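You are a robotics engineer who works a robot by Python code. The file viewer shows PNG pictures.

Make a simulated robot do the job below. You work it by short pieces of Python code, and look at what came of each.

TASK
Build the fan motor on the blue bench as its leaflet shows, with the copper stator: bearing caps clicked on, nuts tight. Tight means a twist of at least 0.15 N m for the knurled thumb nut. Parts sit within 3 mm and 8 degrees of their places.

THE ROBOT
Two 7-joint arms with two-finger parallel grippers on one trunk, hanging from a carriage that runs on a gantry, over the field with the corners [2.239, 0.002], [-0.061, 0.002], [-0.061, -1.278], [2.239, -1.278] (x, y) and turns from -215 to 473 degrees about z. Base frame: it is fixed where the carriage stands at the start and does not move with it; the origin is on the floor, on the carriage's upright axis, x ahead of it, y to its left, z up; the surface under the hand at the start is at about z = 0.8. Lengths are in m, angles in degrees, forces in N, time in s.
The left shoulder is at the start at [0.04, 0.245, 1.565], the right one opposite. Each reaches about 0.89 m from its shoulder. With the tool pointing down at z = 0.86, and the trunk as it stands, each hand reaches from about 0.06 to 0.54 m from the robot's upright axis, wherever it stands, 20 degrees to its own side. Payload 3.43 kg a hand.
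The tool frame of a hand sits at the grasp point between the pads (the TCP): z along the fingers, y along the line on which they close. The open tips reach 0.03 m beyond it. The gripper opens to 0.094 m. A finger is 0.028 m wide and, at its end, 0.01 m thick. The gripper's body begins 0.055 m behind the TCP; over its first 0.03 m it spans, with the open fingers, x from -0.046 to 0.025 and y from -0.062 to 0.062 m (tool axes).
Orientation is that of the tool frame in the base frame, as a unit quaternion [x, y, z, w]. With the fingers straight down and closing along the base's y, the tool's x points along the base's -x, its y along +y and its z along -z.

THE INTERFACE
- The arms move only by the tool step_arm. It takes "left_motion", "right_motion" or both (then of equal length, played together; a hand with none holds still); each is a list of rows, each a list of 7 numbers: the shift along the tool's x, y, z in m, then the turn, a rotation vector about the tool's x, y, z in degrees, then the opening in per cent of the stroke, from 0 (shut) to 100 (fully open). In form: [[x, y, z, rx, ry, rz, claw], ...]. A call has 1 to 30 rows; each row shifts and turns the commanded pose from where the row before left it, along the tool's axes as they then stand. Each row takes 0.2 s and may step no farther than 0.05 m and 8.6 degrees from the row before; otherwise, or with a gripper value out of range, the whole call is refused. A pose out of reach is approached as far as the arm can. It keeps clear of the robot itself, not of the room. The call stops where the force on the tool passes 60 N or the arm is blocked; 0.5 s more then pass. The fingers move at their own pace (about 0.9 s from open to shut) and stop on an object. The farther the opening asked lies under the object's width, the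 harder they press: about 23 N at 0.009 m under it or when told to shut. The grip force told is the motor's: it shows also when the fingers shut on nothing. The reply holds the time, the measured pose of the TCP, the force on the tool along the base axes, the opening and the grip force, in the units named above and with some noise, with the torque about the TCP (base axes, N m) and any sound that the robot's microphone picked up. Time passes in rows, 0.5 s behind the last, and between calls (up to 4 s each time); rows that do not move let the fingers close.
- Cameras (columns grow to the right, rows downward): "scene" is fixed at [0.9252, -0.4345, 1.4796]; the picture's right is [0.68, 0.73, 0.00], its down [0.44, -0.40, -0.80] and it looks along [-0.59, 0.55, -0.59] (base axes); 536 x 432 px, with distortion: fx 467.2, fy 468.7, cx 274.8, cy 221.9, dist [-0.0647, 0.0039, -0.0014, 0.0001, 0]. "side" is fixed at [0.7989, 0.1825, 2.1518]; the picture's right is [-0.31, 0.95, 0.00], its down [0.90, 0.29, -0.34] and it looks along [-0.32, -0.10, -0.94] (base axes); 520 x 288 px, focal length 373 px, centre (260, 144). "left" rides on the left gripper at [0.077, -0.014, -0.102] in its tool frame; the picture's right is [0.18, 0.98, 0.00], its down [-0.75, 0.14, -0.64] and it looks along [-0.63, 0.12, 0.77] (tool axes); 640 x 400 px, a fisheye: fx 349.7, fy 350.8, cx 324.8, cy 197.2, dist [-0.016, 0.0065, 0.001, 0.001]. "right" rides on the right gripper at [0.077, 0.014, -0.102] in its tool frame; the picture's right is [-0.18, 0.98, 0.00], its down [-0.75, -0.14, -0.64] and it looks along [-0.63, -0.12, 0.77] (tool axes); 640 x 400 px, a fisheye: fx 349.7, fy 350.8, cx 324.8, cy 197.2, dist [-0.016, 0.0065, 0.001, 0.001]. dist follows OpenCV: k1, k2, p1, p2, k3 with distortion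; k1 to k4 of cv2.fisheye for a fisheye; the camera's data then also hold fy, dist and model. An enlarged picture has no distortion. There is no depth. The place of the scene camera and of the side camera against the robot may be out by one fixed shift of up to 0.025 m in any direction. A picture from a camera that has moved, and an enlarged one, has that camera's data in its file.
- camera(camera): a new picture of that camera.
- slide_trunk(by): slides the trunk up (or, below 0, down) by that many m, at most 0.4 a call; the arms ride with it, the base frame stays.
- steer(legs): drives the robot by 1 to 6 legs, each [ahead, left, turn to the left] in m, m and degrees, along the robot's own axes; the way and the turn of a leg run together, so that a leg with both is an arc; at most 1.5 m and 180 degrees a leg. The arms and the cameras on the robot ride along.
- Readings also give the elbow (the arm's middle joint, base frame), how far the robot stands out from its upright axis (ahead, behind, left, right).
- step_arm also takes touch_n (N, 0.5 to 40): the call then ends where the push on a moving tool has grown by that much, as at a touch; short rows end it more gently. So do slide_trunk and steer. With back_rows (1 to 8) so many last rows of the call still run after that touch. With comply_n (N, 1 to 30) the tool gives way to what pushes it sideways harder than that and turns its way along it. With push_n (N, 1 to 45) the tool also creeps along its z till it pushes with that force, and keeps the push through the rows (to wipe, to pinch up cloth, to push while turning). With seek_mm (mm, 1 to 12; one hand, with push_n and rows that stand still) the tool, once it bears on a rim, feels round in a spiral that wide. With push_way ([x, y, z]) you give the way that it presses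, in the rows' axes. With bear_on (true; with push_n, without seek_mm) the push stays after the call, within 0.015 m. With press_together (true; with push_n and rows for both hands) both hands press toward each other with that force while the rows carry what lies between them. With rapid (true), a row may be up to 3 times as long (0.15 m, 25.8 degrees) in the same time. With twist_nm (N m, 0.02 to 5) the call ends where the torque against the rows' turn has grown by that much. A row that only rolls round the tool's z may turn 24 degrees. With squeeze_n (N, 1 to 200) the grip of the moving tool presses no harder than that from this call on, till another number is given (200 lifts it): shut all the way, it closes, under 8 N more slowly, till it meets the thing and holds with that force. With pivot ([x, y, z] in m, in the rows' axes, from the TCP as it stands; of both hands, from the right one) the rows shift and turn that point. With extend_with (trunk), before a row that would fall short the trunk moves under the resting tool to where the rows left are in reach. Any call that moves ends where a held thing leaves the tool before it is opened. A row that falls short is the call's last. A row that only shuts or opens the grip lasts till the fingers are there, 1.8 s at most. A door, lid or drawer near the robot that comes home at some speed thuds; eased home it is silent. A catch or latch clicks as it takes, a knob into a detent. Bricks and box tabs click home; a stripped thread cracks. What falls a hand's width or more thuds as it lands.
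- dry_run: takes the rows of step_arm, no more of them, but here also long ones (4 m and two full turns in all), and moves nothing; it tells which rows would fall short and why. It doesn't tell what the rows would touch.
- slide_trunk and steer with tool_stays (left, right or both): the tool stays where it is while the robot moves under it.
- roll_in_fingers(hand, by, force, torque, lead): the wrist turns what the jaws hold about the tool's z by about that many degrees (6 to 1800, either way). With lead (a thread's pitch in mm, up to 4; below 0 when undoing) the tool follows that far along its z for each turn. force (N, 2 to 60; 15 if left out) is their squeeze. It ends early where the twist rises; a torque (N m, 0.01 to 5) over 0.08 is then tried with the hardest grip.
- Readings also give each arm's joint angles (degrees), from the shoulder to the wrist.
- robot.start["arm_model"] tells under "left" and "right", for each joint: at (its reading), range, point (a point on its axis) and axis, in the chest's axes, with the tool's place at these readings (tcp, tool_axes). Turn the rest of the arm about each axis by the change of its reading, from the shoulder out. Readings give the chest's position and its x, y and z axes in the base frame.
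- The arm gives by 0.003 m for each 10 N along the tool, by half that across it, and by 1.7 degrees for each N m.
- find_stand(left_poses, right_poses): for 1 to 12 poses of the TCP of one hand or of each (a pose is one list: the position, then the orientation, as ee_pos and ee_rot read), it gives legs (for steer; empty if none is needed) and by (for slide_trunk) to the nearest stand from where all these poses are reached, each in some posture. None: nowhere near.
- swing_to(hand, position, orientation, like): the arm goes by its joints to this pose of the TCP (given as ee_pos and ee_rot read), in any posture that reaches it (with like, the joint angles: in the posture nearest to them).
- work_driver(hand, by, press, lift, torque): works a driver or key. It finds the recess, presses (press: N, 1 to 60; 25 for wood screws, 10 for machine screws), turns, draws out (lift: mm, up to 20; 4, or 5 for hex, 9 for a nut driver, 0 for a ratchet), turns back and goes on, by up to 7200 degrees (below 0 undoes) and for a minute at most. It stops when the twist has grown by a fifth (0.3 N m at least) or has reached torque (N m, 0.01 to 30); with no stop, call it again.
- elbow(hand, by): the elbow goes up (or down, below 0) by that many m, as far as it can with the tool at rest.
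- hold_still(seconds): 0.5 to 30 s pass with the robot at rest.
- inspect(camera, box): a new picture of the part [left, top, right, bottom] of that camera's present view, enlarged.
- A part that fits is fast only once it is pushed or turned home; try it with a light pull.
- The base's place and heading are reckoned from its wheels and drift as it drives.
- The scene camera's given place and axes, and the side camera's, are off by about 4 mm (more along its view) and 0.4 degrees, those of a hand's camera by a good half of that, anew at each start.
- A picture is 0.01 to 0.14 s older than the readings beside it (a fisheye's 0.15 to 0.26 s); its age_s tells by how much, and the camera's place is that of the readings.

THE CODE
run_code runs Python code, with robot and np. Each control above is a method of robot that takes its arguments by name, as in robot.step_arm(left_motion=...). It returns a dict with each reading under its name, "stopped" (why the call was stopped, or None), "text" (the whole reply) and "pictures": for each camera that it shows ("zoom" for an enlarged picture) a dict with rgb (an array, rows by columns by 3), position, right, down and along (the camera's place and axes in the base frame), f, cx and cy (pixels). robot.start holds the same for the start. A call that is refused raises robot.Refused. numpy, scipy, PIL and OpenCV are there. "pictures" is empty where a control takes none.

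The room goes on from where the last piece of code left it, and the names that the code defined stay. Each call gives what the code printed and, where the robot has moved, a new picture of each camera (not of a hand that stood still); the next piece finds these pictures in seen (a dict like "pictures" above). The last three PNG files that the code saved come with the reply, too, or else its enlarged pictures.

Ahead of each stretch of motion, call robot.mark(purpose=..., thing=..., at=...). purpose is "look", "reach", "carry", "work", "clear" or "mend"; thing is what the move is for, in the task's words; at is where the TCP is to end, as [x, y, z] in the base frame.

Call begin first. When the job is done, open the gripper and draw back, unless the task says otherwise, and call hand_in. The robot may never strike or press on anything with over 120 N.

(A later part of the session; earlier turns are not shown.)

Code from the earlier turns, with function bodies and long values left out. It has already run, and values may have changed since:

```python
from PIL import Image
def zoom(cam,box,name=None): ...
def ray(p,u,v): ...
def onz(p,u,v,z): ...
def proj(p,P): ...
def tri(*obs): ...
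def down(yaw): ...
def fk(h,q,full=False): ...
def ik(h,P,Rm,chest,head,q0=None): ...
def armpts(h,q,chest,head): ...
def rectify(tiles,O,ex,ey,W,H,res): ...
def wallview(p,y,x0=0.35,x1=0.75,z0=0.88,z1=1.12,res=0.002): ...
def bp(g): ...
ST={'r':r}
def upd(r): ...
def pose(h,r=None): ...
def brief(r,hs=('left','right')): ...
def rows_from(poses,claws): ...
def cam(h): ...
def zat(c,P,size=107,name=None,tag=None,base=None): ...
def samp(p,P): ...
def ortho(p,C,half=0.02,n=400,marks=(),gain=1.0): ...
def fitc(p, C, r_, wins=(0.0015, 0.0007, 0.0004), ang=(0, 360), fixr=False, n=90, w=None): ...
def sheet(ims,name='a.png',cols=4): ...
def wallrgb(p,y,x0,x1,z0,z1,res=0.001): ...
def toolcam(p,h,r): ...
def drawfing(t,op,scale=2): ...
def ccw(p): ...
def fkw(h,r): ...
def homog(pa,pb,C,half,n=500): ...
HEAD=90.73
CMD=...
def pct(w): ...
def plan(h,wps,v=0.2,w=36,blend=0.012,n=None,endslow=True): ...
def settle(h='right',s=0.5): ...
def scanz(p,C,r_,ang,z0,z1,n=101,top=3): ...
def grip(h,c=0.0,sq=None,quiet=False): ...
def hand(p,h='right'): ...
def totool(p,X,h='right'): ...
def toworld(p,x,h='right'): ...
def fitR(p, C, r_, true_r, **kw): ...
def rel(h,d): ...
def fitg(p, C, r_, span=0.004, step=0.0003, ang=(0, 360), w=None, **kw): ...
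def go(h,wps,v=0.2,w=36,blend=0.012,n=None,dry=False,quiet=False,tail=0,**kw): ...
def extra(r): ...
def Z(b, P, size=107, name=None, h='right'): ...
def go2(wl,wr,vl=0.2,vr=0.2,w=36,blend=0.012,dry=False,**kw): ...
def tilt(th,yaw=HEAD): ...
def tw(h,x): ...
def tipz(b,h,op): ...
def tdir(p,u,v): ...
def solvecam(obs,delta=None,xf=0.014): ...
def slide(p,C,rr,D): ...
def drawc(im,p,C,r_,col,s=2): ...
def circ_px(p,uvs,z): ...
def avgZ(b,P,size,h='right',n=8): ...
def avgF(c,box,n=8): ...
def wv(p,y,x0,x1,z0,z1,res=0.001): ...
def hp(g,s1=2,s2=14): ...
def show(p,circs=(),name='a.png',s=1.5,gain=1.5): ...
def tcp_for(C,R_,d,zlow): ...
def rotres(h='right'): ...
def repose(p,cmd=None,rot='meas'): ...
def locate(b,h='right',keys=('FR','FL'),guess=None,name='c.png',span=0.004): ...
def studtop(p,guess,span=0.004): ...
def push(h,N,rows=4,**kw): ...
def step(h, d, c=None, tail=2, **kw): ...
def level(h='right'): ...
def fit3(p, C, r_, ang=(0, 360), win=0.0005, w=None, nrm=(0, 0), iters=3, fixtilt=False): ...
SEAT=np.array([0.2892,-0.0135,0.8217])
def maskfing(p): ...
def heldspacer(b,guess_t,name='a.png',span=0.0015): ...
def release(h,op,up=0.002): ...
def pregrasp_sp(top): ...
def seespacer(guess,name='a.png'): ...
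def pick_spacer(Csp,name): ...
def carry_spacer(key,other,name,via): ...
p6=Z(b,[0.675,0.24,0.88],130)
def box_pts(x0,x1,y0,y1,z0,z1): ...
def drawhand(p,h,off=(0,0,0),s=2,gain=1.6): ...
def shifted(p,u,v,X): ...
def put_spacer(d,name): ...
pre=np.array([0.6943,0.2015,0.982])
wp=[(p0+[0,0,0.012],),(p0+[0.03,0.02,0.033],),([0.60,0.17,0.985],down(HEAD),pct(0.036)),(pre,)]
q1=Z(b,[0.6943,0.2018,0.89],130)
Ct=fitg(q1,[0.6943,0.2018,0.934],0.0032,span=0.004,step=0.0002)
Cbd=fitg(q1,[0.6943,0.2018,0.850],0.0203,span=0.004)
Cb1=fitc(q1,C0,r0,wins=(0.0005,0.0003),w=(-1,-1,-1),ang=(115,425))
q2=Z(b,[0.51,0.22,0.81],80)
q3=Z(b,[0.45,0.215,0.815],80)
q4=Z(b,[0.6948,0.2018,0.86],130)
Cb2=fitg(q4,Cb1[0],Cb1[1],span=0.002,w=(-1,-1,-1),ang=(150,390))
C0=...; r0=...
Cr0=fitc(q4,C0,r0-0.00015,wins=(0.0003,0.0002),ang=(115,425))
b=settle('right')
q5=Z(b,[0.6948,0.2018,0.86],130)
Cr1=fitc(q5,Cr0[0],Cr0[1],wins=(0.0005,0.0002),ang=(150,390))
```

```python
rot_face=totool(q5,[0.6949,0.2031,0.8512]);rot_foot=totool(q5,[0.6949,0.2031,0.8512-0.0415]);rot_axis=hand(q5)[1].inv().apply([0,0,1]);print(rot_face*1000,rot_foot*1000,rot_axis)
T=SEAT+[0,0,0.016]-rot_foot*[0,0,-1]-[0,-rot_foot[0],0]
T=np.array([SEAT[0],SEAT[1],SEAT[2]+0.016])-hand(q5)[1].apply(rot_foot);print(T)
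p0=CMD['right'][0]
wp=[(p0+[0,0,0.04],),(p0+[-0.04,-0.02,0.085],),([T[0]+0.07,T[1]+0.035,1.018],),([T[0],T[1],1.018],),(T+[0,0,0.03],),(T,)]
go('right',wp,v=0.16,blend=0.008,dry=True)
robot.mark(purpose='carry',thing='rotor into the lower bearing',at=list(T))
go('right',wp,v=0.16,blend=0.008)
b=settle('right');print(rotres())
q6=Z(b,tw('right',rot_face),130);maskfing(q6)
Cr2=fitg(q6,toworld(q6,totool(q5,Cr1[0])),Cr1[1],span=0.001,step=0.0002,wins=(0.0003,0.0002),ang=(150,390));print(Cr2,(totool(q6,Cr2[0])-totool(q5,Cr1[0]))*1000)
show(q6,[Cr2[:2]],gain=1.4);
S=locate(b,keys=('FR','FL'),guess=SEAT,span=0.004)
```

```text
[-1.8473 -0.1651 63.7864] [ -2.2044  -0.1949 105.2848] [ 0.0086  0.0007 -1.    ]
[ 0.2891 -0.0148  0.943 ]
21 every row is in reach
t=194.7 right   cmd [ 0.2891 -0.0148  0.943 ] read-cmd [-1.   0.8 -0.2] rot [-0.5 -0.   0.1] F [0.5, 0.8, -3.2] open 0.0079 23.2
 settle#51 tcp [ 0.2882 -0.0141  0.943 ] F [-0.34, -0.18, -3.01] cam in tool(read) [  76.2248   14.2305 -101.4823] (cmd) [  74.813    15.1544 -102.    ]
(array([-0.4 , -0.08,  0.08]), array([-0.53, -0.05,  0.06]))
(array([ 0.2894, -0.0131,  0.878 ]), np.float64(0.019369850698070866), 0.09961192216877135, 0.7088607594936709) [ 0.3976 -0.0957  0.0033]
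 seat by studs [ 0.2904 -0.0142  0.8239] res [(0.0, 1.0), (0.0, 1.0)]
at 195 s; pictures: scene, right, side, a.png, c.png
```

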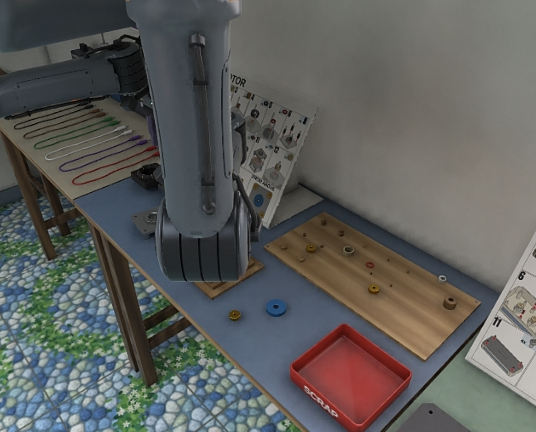

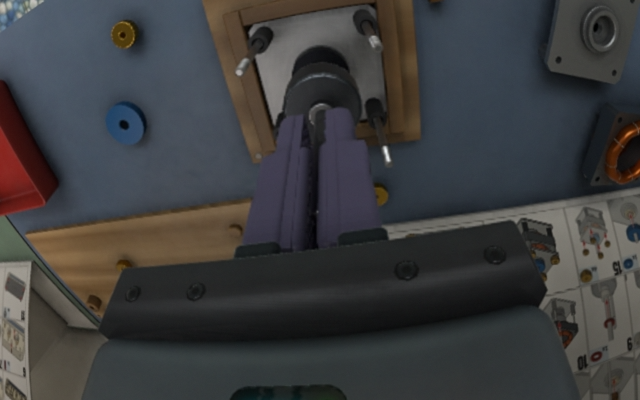

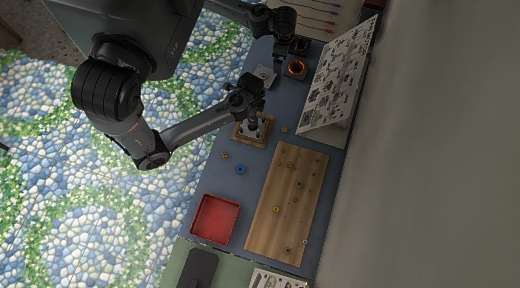

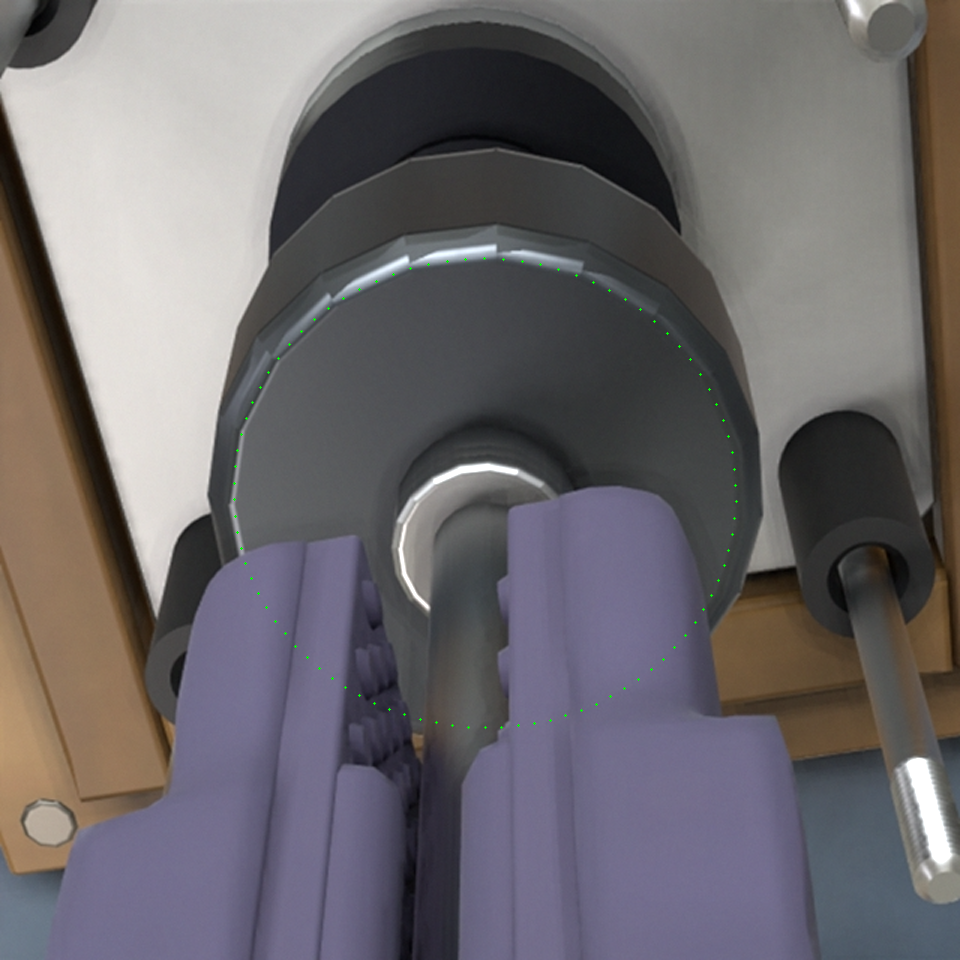

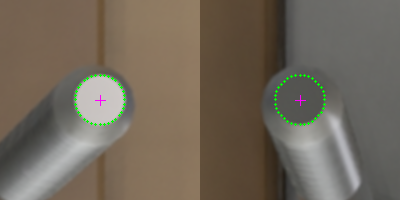

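```python
foot=toworld(q6,rot_foot+[0.0002,0,0]);d=S+[0.00015,0,0.0057]-foot;print('to washer top',d*1000)
go('right',[(rel('right',d+[0,0,0.002]),)],v=0.03,quiet=True)
b=settle('right');S=locate(b,keys=('FR','FL'),guess=S,span=0.003,name=None)
q7=Z(b,tw('right',rot_face),130);foot=toworld(q7,rot_foot+[0.0002,0,0]);d=S+[0.00015,0,0.0057]-foot;print('to washer top',d*1000,rotres())
```

```text
to washer top [ 1.1833 -0.5766 -8.1164]
 settle#52 tcp [ 0.2893 -0.014   0.9366] F [0.26, 0.13, -2.8] cam in tool(read) [  78.9146   15.3675 -102.2648] (cmd) [  76.8211   16.3633 -102.5164]
 seat by studs [ 0.2906 -0.0135  0.8235] res [(0.04, 1.0), (0.04, 0.98)]
to washer top [ 0.3295  0.6843 -2.432 ] (array([-0.4 , -0.08,  0.08]), array([-0.53,  0.11,  0.02]))
at 197 s; pictures: scene, right, side, 532_zoom.png, 533_zoom.png, 534_zoom.png
```

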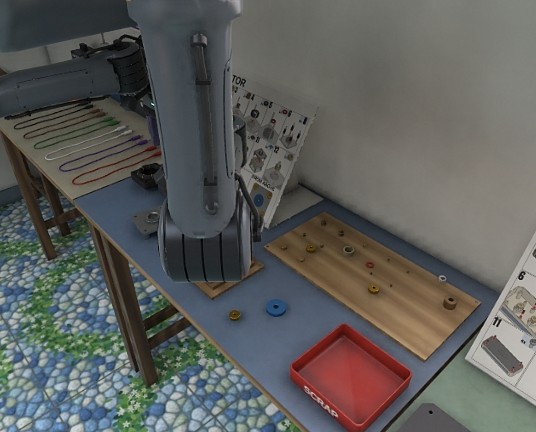

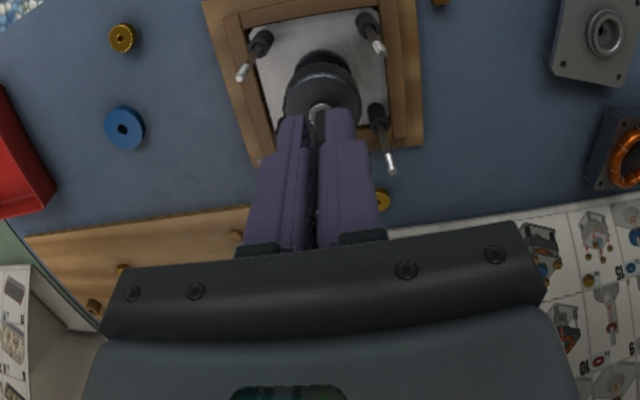

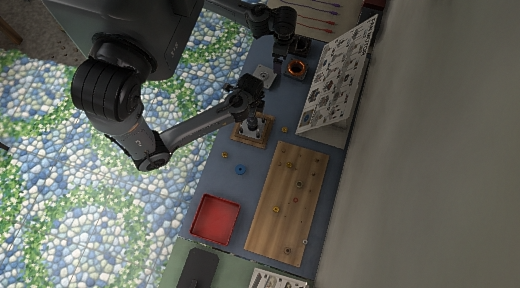

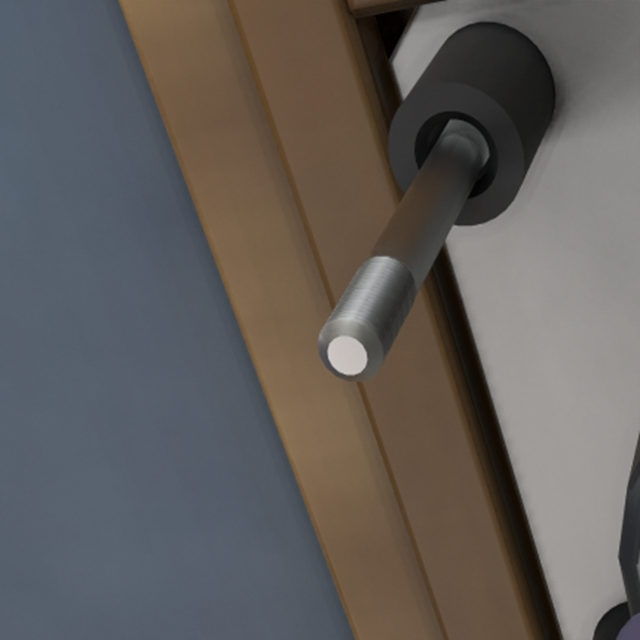

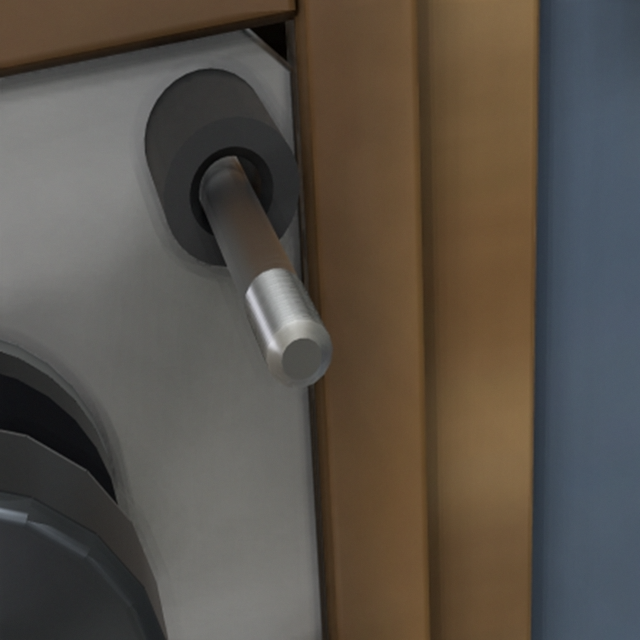

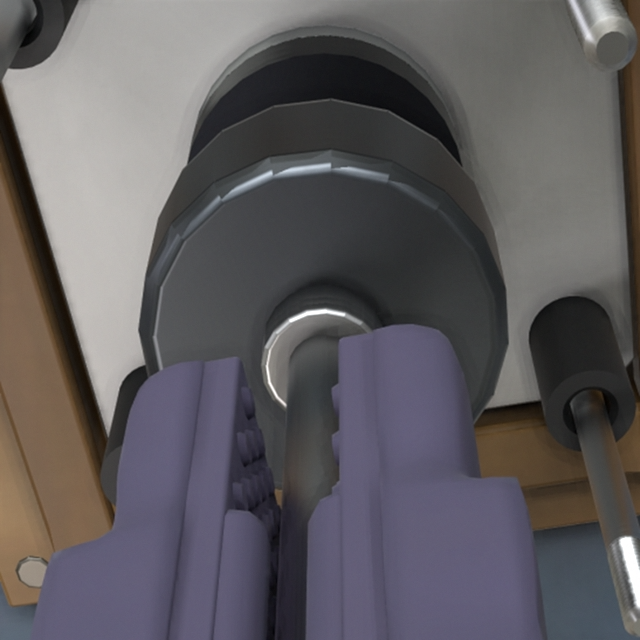

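```python
z0=CMD['right'][0][2]-0.0024
r=go('right',[(rel('right',[0.0003,0.0003,-0.001]),),(rel('right',[0.0003,0.0003,-0.021]),)],v=0.015,blend=0,touch_n=6)
b=settle('right');S=locate(b,keys=('FR','FL'),guess=S,span=0.003,name=None)
q7=Z(b,tw('right',rot_face),130,'a.png');foot=toworld(q7,rot_foot+[0.0002,0,0]);print('foot rel seat',(foot-S)*1000,rotres())
```

```text
t=199.0 right STOP: stopped in row 10 (right hand): the force on the tool changed by as much as was asked; the commanded pose now lies on the row's line, as far along as the tool got cmd [ 0.2906 -0.0151  0.9216] read-cmd [-1.3  0.9  0. ] rot [-0.4 -0.1  0.1] F [0.3, -0.4, -2.7] open 0.0079 23.3
 settle#53 tcp [ 0.2892 -0.0142  0.9217] F [0.16, -0.16, -2.54] cam in tool(read) [  77.9147   14.6554 -100.8708] (cmd) [  76.325    16.057  -101.5028]
 seat by studs [ 0.2906 -0.0133  0.8235] res [(0.01, 1.0), (0.01, 0.98)]
foot rel seat [ 0.0887 -0.6449 -7.1594] (array([-0.4 , -0.08,  0.08]), array([-0.52,  0.15,  0.05]))
at 200 s; pictures: scene, right, side, a.png
```

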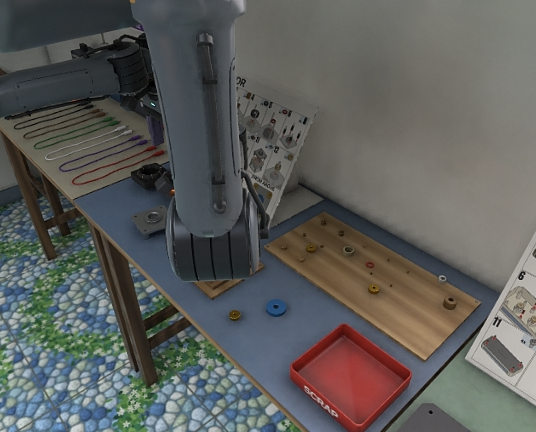

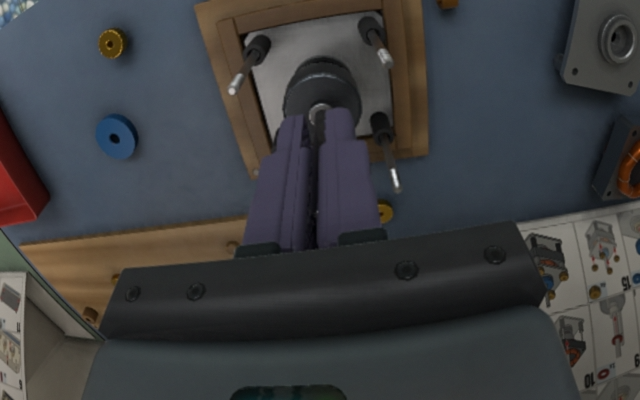

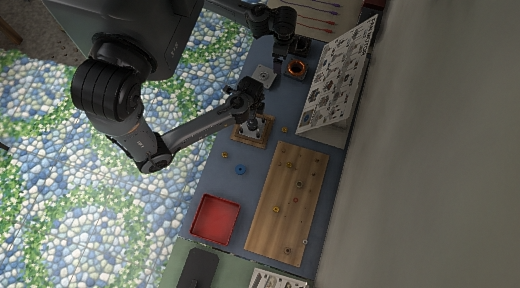

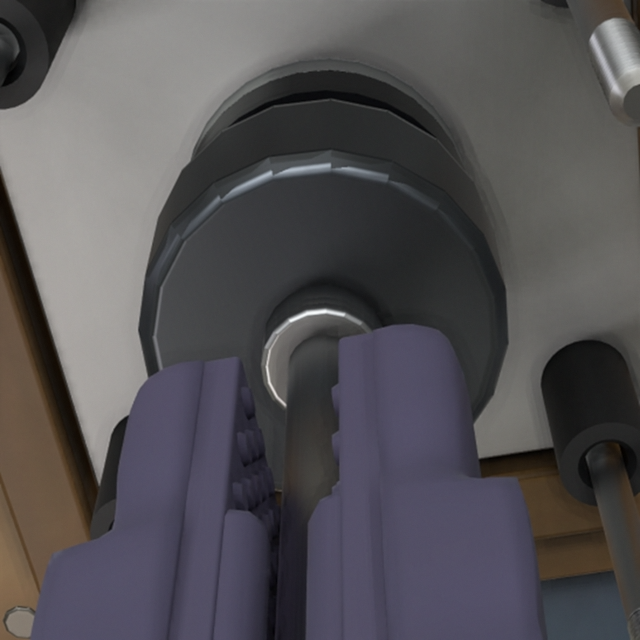

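```python
q4.pop('_f',None)
print('body bottom',scanz(q4,[0.6949,0.2031],0.0212,(240,300),0.82,0.85,top=4))
im=show(p6,[([0.6938,0.2035,z],r_) for z,r_ in((0.8097,0.004),(0.8227,0.007),(0.8285,0.021),(0.8512,0.0195))],name=None,s=3,gain=1.3)
Image.fromarray(im[250:800,750:1350]).resize((1200,1100)).save('a.png')
```

```text
body bottom [(np.float64(0.8335), 11.5), (np.float64(0.8488), 3.7), (np.float64(0.8269), 1.1), (np.float64(0.8293), 0.7)]
at 200 s; pictures: a.png
```

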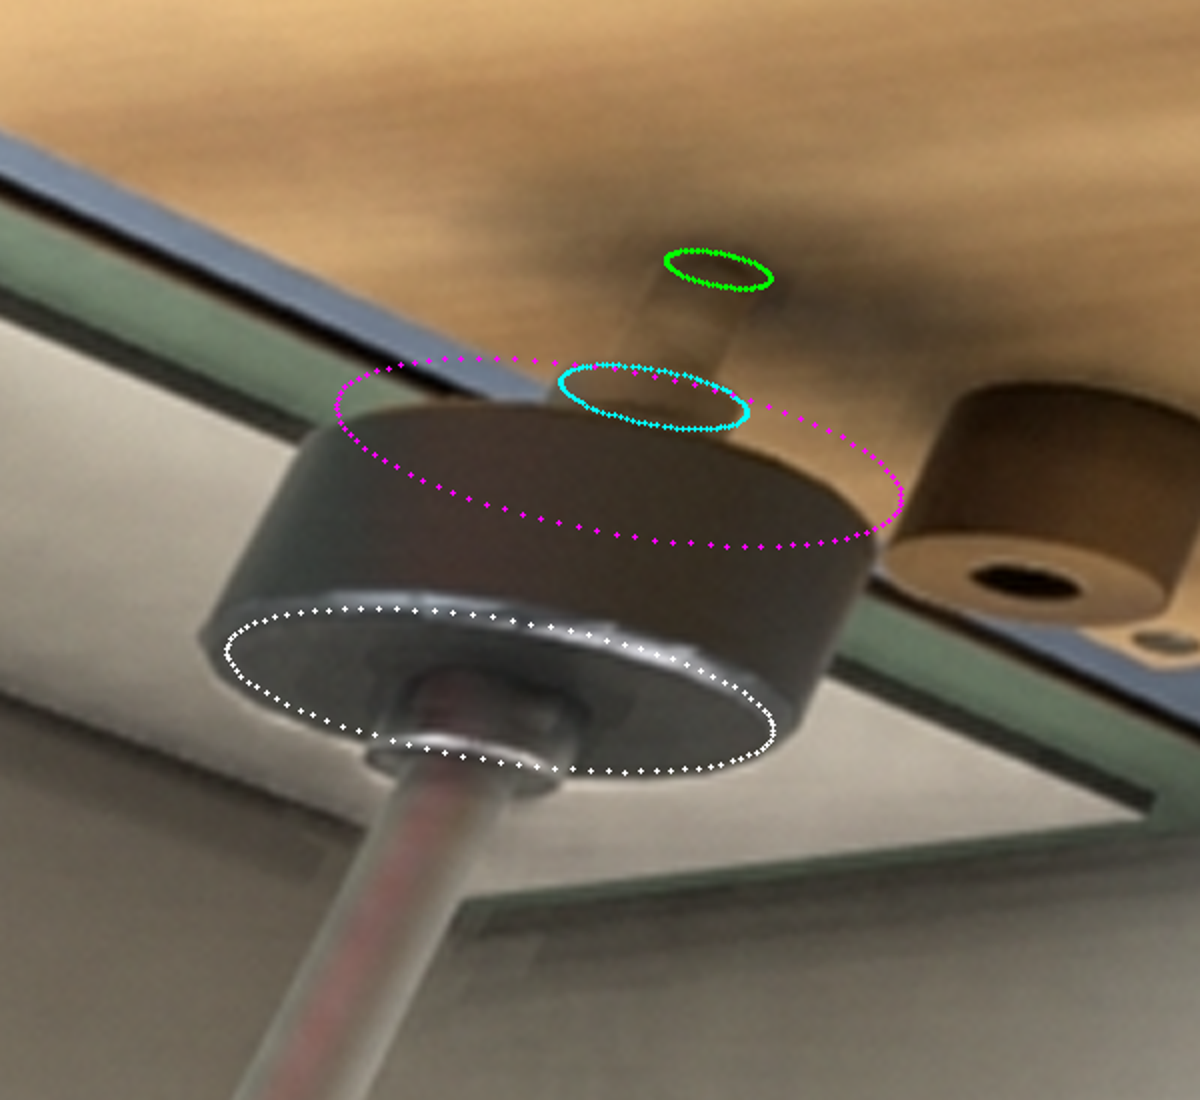

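```python
r=step('right',[0,0.0002,-0.001],tail=1)
robot.mark(purpose='clear',thing='rotor',at=list(rel('right',[0,0,0.065])))
grip('right',pct(0.028),quiet=True)
go('right',[(rel('right',[0,0,0.066]),)],v=0.12,quiet=True)
b=settle('right');S=locate(b,keys=('BR','BL'),guess=S,span=0.004,name='c.png')
q8=Z(b,S+[0,0,0.08],130)
show(q8,[(S+[0,0,0.0343],0.0194),(S+[0,0,0.1178],0.003)],gain=1.3);
```

```text
step [ 0.   0.2 -1. ] stop None pos [0.2885, -0.0136, 0.9208] F None [0.0, -1.0, 0.3] T [-0.02, -0.02, 0.01] open 0.0079
 settle#54 tcp [ 0.2883 -0.0145  0.9842] F [-0.24, 0.03, -0.15] cam in tool(read) [  78.5928   14.894  -102.8983] (cmd) [  77.9197   16.4774 -100.8028]
 seat by studs [ 0.2886 -0.0133  0.8193] res [(1.38, 0.79), (1.38, 0.92)]
at 203 s; pictures: scene, right, side, c.png, a.png
```

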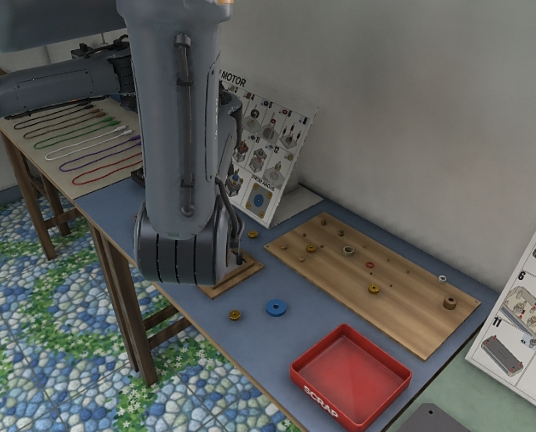

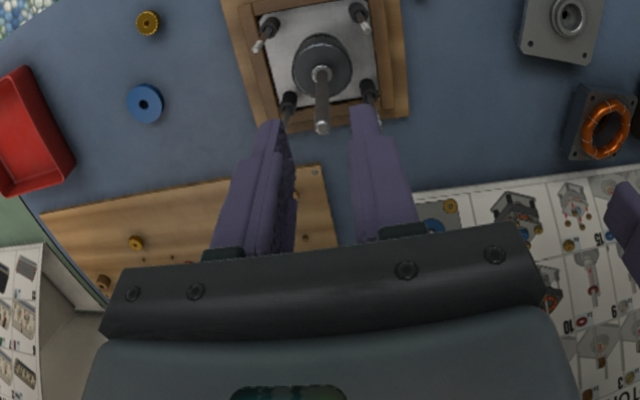

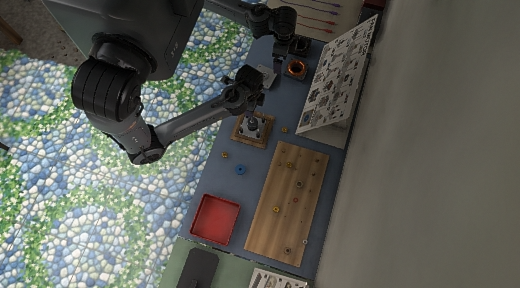

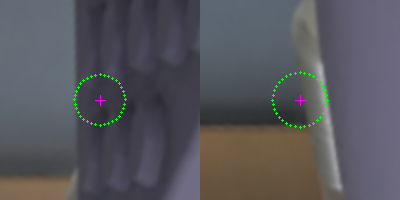

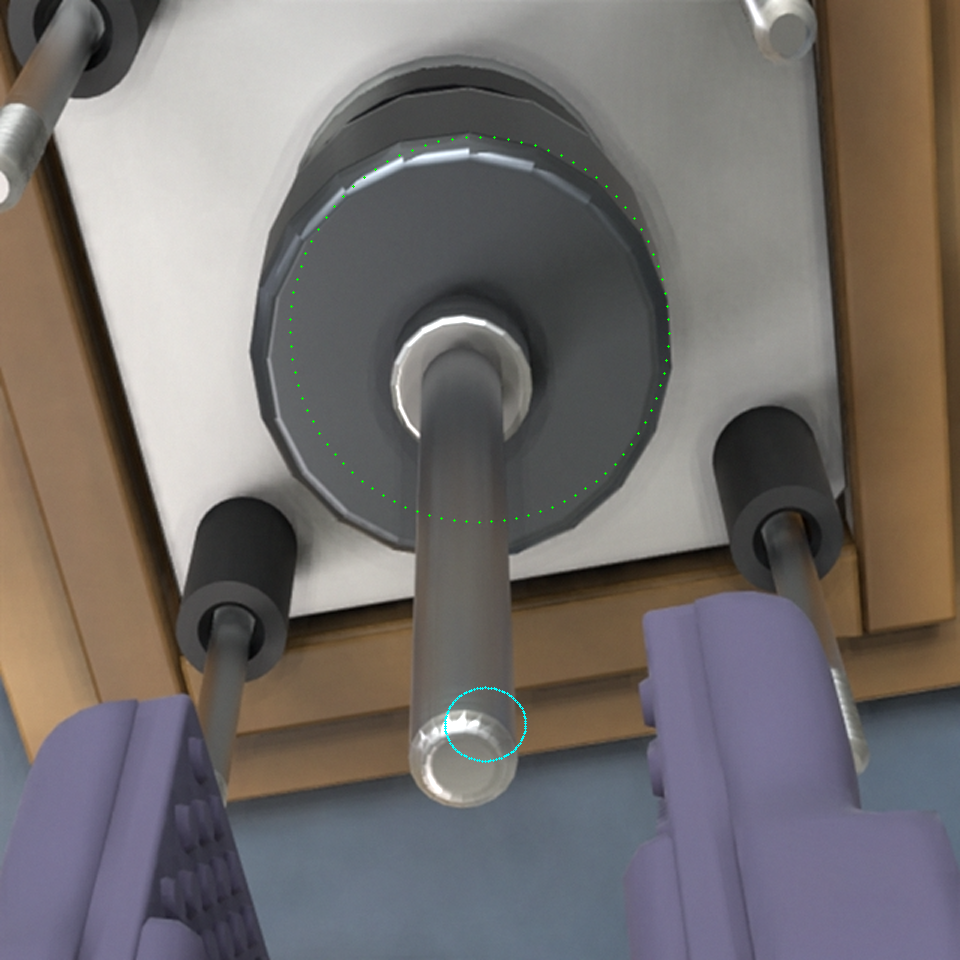

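```python
S=locate(b,keys=('FR','FL'),guess=np.array([0.2905,-0.0135,0.8245]),span=0.004,name='c.png')
Cface=fitg(q8,S+[0,0,0.0343],0.0194,span=0.001,wins=(0.0004,0.0003),ang=(115,425));print('face rel',(Cface[0]-S)*1000,Cface[1:])
C0,r0=circ_px(q8,np.array([(410,757),(421,789),(463,807),(505,791),(518,760)])/1.5,S[2]+0.117);print('tip rel',(C0-S)*1000,r0*2000)
Ct=fitc(q8,C0,r0,wins=(0.0003,0.0002),ang=(0,190));print((Ct[0]-S)*1000,Ct[1:])
print('disc',(onz(q8,464/1.5,763/1.5,S[2]+0.118)-S)*1000)
level()
pre=np.array([0.6428,0.2919,0.872])
robot.mark(purpose='reach',thing='white sleeve',at=list(pre))
go('right',[([0.34,0.025,0.985],),([0.60,0.255,0.92],down(HEAD),pct(0.03)),(pre,)],v=0.24,blend=0.015)
b=settle('right');print(rotres())
r1=Z(b,[0.6428,0.2919,0.814],80);maskfing(r1)
C,rr,e,sh=fitg(r1,[0.6428,0.2919,0.8165],0.00746,span=0.004);Csl=slide(r1,C,rr,14.92);print(C,rr*2000,e,sh,Csl,scanz(r1,Csl,0.00746,(240,300),0.80,0.813))
show(r1,[(C,rr)],s=1);
```

```text
seat by studs [ 0.2913 -0.0129  0.8247] res [(0.01, 1.0), (0.01, 0.98)]
face rel [-0.6054 -0.2416 34.3   ] (np.float64(0.01933548977470003), 0.11289307535264706, 0.6555555555555556)
tip rel [ -1.0825  -0.2258 117.    ] 7.904059084151661
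[ -0.9723  -0.2978 117.    ] (np.float64(0.003954713326012472), 0.019506311497078863, 0.9888888888888889)
disc [ -1.1319  -0.4848 118.    ]
t=206.0 right   cmd [0.6428 0.2919 0.872 ] read-cmd [0.7 1.  1. ] rot [-0.5 -0.2 -0.2] F [0.1, -0.1, -0.6] open 0.0296 0.0
 settle#55 tcp [0.6434 0.2929 0.8732] F [-0.1, 0.4, -0.34] cam in tool(read) [  78.1953   13.9336 -100.5077] (cmd) [  76.4269   14.0749 -102.2   ]
(array([-0.4 , -0.25, -0.24]), array([-0.35, -0.33, -0.04]))
[0.6419 0.2924 0.8165] 14.860266291558434 0.01803996784576628 0.9777777777777777 [0.6419 0.2927 0.8159] [(np.float64(0.8079), 16.9), (np.float64(0.8072), 2.4), (np.float64(0.8056), 2.3)]
at 206 s; pictures: scene, right, side, c.png, a.png
```

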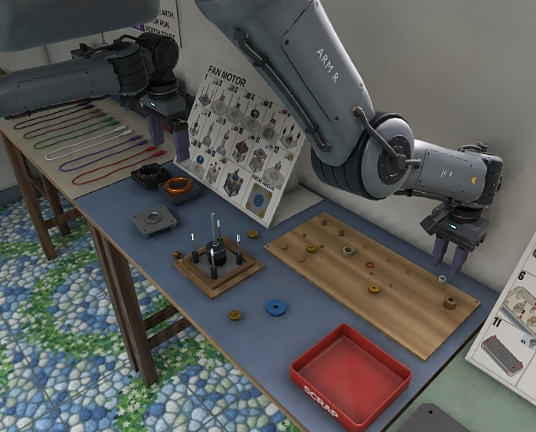

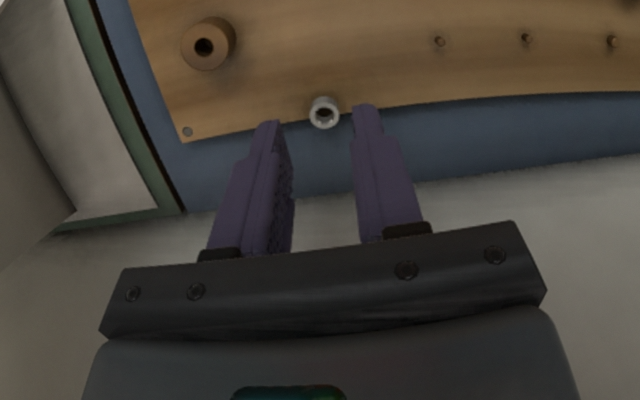

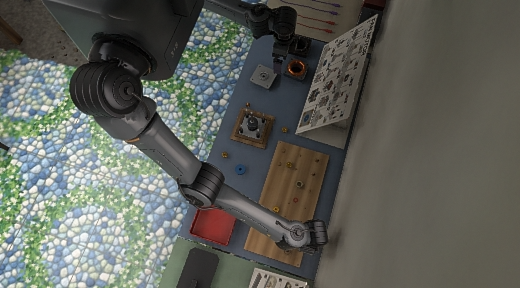

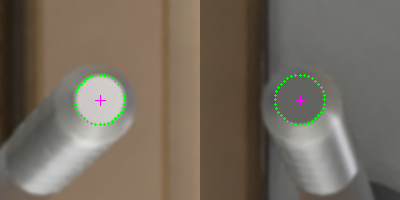

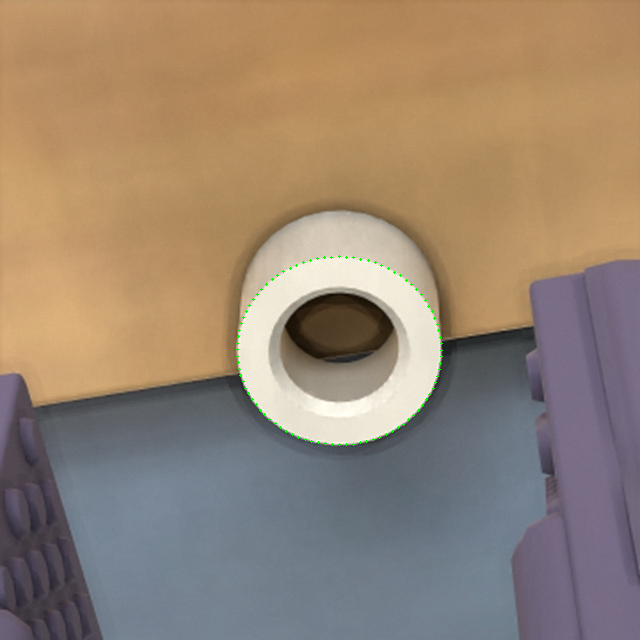

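```python
TIPREL=np.array([-0.001,-0.0003,0.118]);SEAT=np.array([0.2905,-0.0133,0.8235])
go('right',[(Csl+[0,0,0.0245],None,pct(0.024))],v=0.09,quiet=True);print(ST['r']['right_wrist_force'])
grip('right',0,12,quiet=True);print(ST['r']['right_opening'],ST['r']['right_grasp_force'])
hov=SEAT+TIPREL+[0,0,0.0325+0.006]
robot.mark(purpose='carry',thing='white sleeve on to the shaft',at=list(hov))
p0=CMD['right'][0]
go('right',[(p0+[-0.003,-0.005,0.035],),([0.55,0.21,0.95],),(hov+[0.05,0.04,0.008],),(hov+[0.005,0.004,0.006],),(hov,)],v=0.24,blend=0.012)
b=settle('right');print(rotres())
S=locate(b,keys=('FR','FL'),guess=SEAT,span=0.004,name='c.png')
r2=Z(b,tw('right',[0,0,0.032]),90);maskfing(r2)
C,rr,e,sh=fitg(r2,tw('right',[0,0,0.0245]),0.00746,span=0.002,ang=[(40,140),(220,330)]);Cs=slide(r2,C,rr,14.92);slv_t=totool(r2,Cs);print(C,rr*2000,e,sh,slv_t*1000)
d=S+TIPREL-(Cs-[0,0,0.008]);print('to tip',d*1000)
show(r2,[(Cs,0.00746),(Cs-[0,0,0.008],0.00746),(S+TIPREL-[0,0,0.001],0.004),(S+TIPREL-[0,0,0.03],0.004)],gain=1.2);
```

```text
[0.4, -0.2, -0.1]
0.0144 7.0
t=212.5 right   cmd [ 0.2895 -0.0136  0.98  ] read-cmd [-0.4 -0.6 -1.8] rot [ 0.  -0.6 -0.2] F [0.0, -0.3, -0.3] open 0.0139 11.1
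 settle#56 tcp [ 0.2892 -0.0139  0.9784] F [0.05, 0.04, -0.24] cam in tool(read) [  78.4814   14.3751 -102.3319] (cmd) [  78.605    15.8028 -100.7   ]
(array([-0.08, -0.57, -0.08]), array([-0.09, -0.62, -0.07]))
 seat by studs [ 0.2896 -0.0124  0.8257] res [(0.0, 1.0), (0.0, 1.0)]
[ 0.2897 -0.0122  0.9555] 14.860601423244272 0.015819759867617862 0.9298245614035088 [-1.7975  0.0186 25.0121]
to tip [-1.0809 -0.8941 -3.2487]
at 213 s; pictures: scene, right, side, c.png, a.png
```

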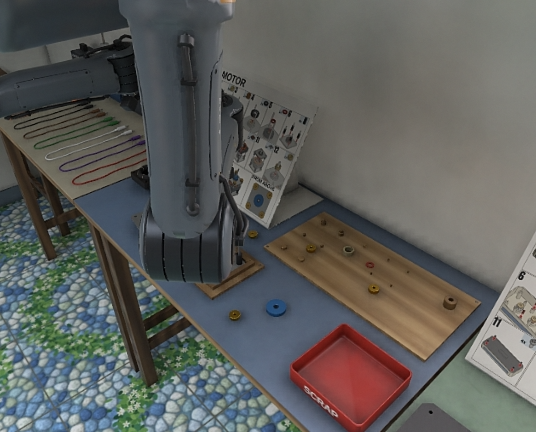

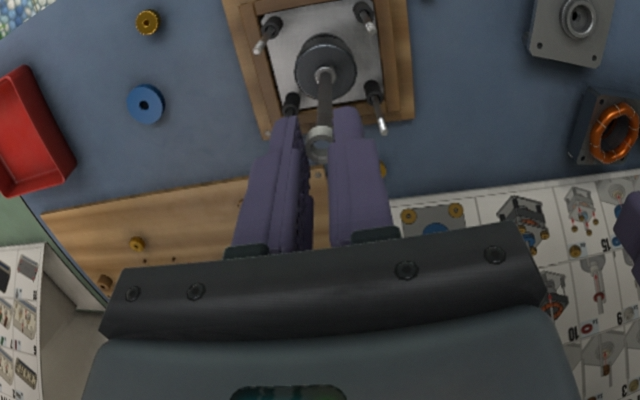

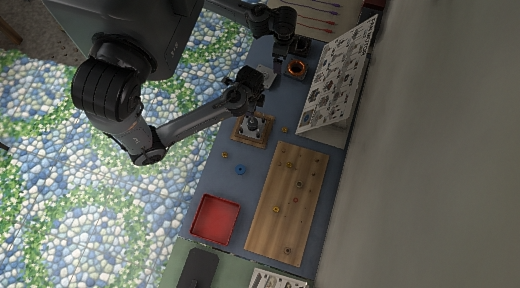

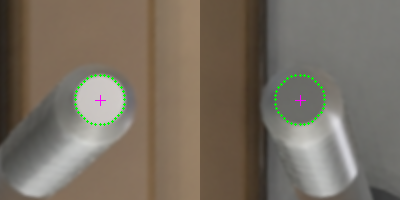

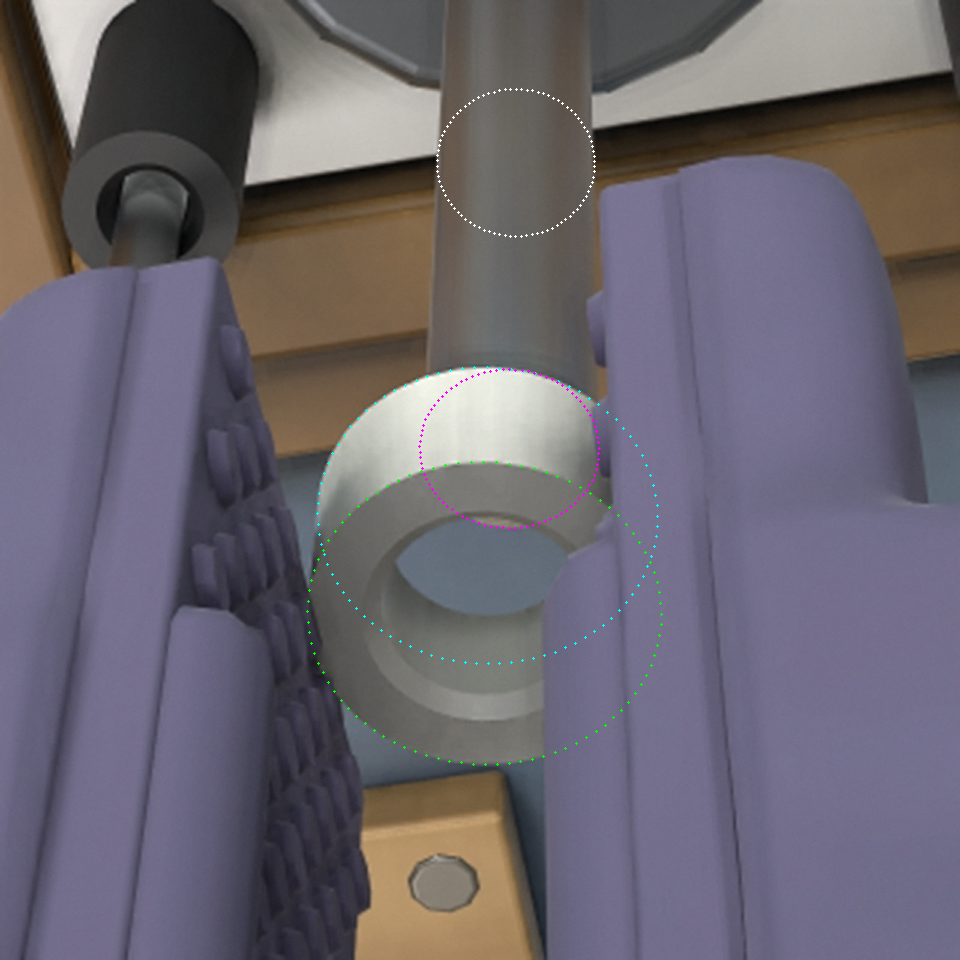

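```python
robot.mark(purpose='carry',thing='white sleeve down the shaft',at=list(rel('right',d+[0,0,-0.078])))
go('right',[(rel('right',[-0.0011,-0.0008,-0.0015]),)],v=0.02,n=2,quiet=True)
z0=CMD['right'][0][2]-0.0017
r=go('right',[(rel('right',[0,0,-0.012]),),(rel('right',[0.0002,0,-0.0812]),)],v=0.03,blend=0,touch_n=5)
print('depth',z0-CMD['right'][0][2]-max(r['right_wrist_force'][2],0)/2500)
b=settle('right');S=locate(b,keys=('FR','FL'),guess=SEAT,span=0.004,name='c.png')
r3=Z(b,tw('right',[0,0,0.032]),110);maskfing(r3)
C,rr,e,sh=fitg(r3,tw('right',slv_t),0.00746,span=0.001,ang=[(30,70),(110,150),(220,330)]);Cs=slide(r3,C,rr,14.92);print('sleeve top rel seat',(Cs-S)*1000,e,sh)
show(r3,[(Cs,0.00746)],gain=1.2);
```

```text
t=217.8 right STOP: stopped in row 16 (right hand): the force on the tool changed by as much as was asked; the commanded pose now lies on the row's line, as far along as the tool got cmd [ 0.2886 -0.0144  0.898 ] read-cmd [-1.5 -0.4  0. ] rot [-0.1 -0.6 -0.1] F [0.4, -0.2, 0.0] open 0.0139 11.0
depth 0.07880469573385163
 settle#57 tcp [ 0.2871 -0.0148  0.898 ] F [-0.07, -0.34, 0.51] cam in tool(read) [  78.1851   13.7926 -100.2265] (cmd) [  78.3974   16.3981 -100.2047]
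 seat by studs [ 0.2898 -0.0127  0.8237] res [(0.01, 1.0), (0.01, 0.98)]
sleeve top rel seat [-1.1077 -0.2552 50.038 ] 0.01844267641305363 0.8780487804878049
at 218 s; pictures: scene, right, side, c.png, a.png
```

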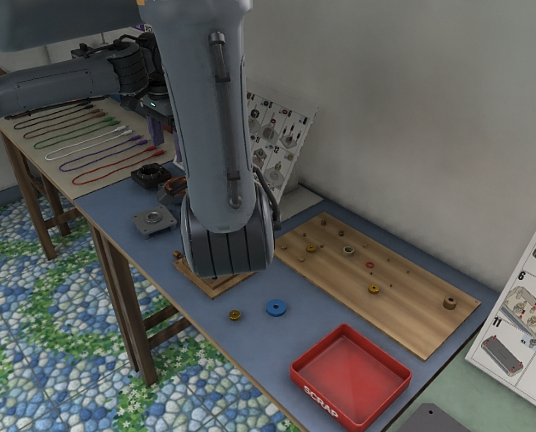

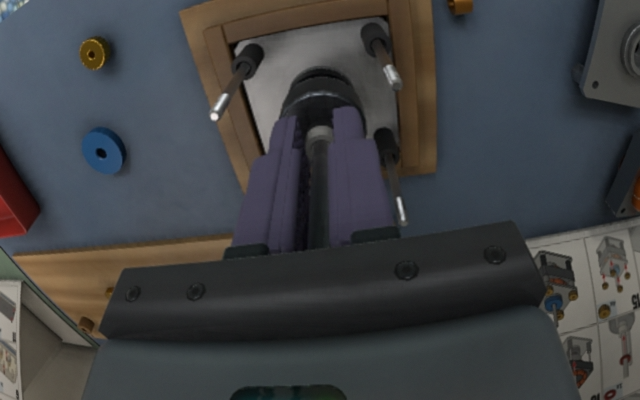

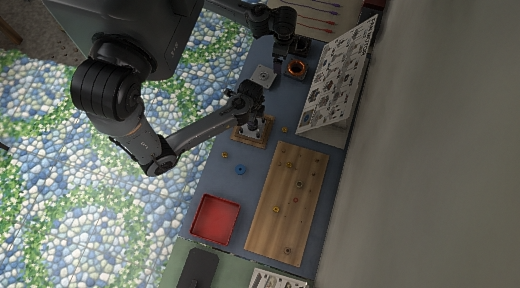

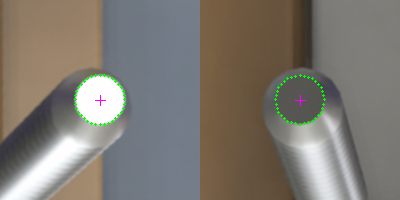

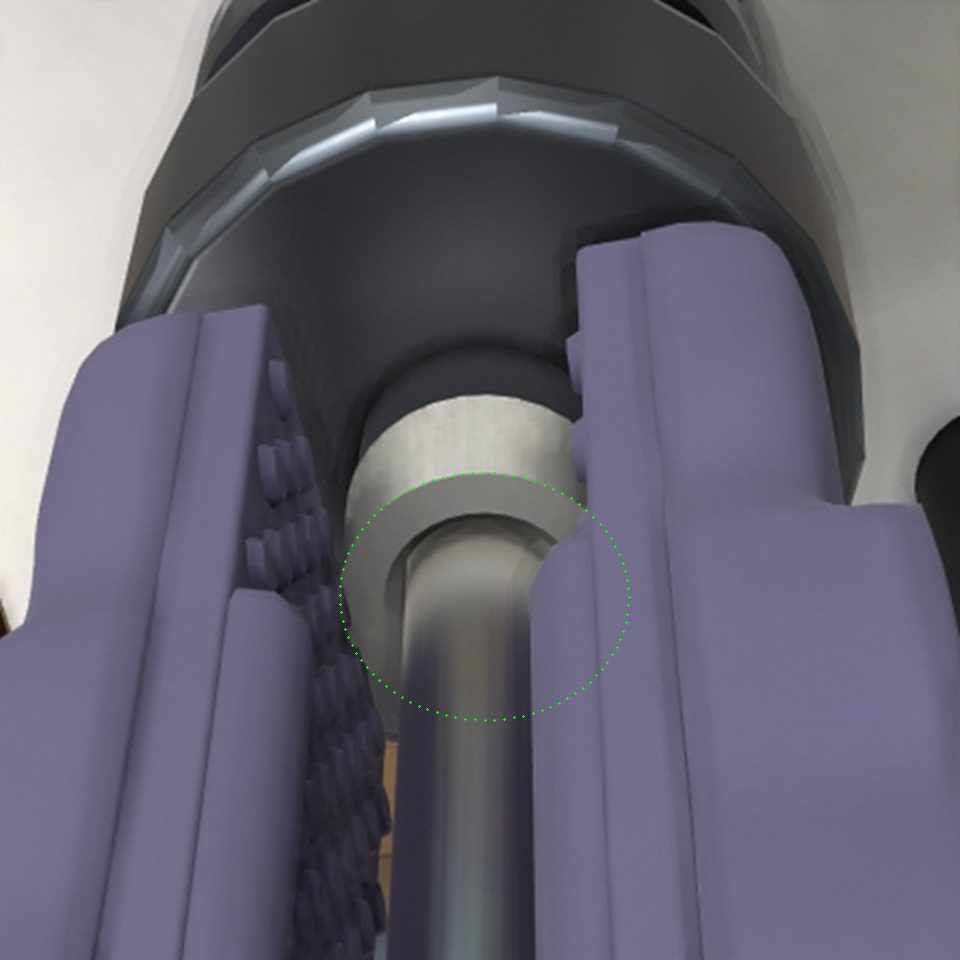

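```python
robot.mark(purpose='clear',thing='white sleeve',at=list(rel('right',[0,0,0.085])))
grip('right',pct(0.028),quiet=True)
level()
go('right',[(rel('right',[0.0005,0,0.085]),down(HEAD))],v=0.16,quiet=True)
b=settle('right');print(rotres())
S=locate(b,keys=('FR','FL'),guess=SEAT+[0,0,0.001],span=0.004,name=None)
def seetip(b,S,name=None):
    p=Z(b,S+[0,0,0.09],100)
    Ct=fitg(p,S+[-0.0005,-0.0003,0.117],0.00395,span=0.003,step=0.0002,wins=(0.0003,0.0002),ang=(0,185),fixr=True);print(' tip rel',(Ct[0]-S)*1000,Ct[2:])
    if name: show(p,[Ct[:2]],name,s=1,gain=1.3)
    return Ct[0]-S+[0,0,0.001]
TIPREL=seetip(b,S,'a.png')
sheet([ortho(q2,np.array([0.512,0.218,0.81]),0.035,600),ortho(q3,np.array([0.455,0.215,0.818]),0.035,600)],'b.png',cols=2)
Cw2=fitg(q2,[0.512,0.218,0.811],0.00895,span=0.008,step=0.0004,w=(-1,1,1));print(Cw2)
Cf2=fitg(q3,[0.455,0.215,0.82],0.01193,span=0.008,step=0.0004);print(Cf2)
```

```text
settle#58 tcp [ 0.2871 -0.015   0.9815] F [0.41, -0.13, -0.19] cam in tool(read) [  77.0837   14.2517 -101.8912] (cmd) [  77.4886   17.0866 -100.4047]
(array([-0.08, -0.41, -0.08]), array([-0.17, -0.16, -0.06]))
 seat by studs [ 0.291  -0.0128  0.825 ] res [(0.01, 1.0), (0.01, 0.98)]
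 tip rel [ -1.0768  -0.2029 117.    ] (0.021761994149933732, 1.0)
(array([0.5139, 0.2215, 0.811 ]), np.float64(0.009059370970968912), 0.06143423522229994, 0.7777777777777778)
(array([0.4571, 0.2175, 0.82  ]), np.float64(0.01185287934467871), 0.054213367542771396, 0.8333333333333334)
at 221 s; pictures: scene, right, side, a.png, b.png
```

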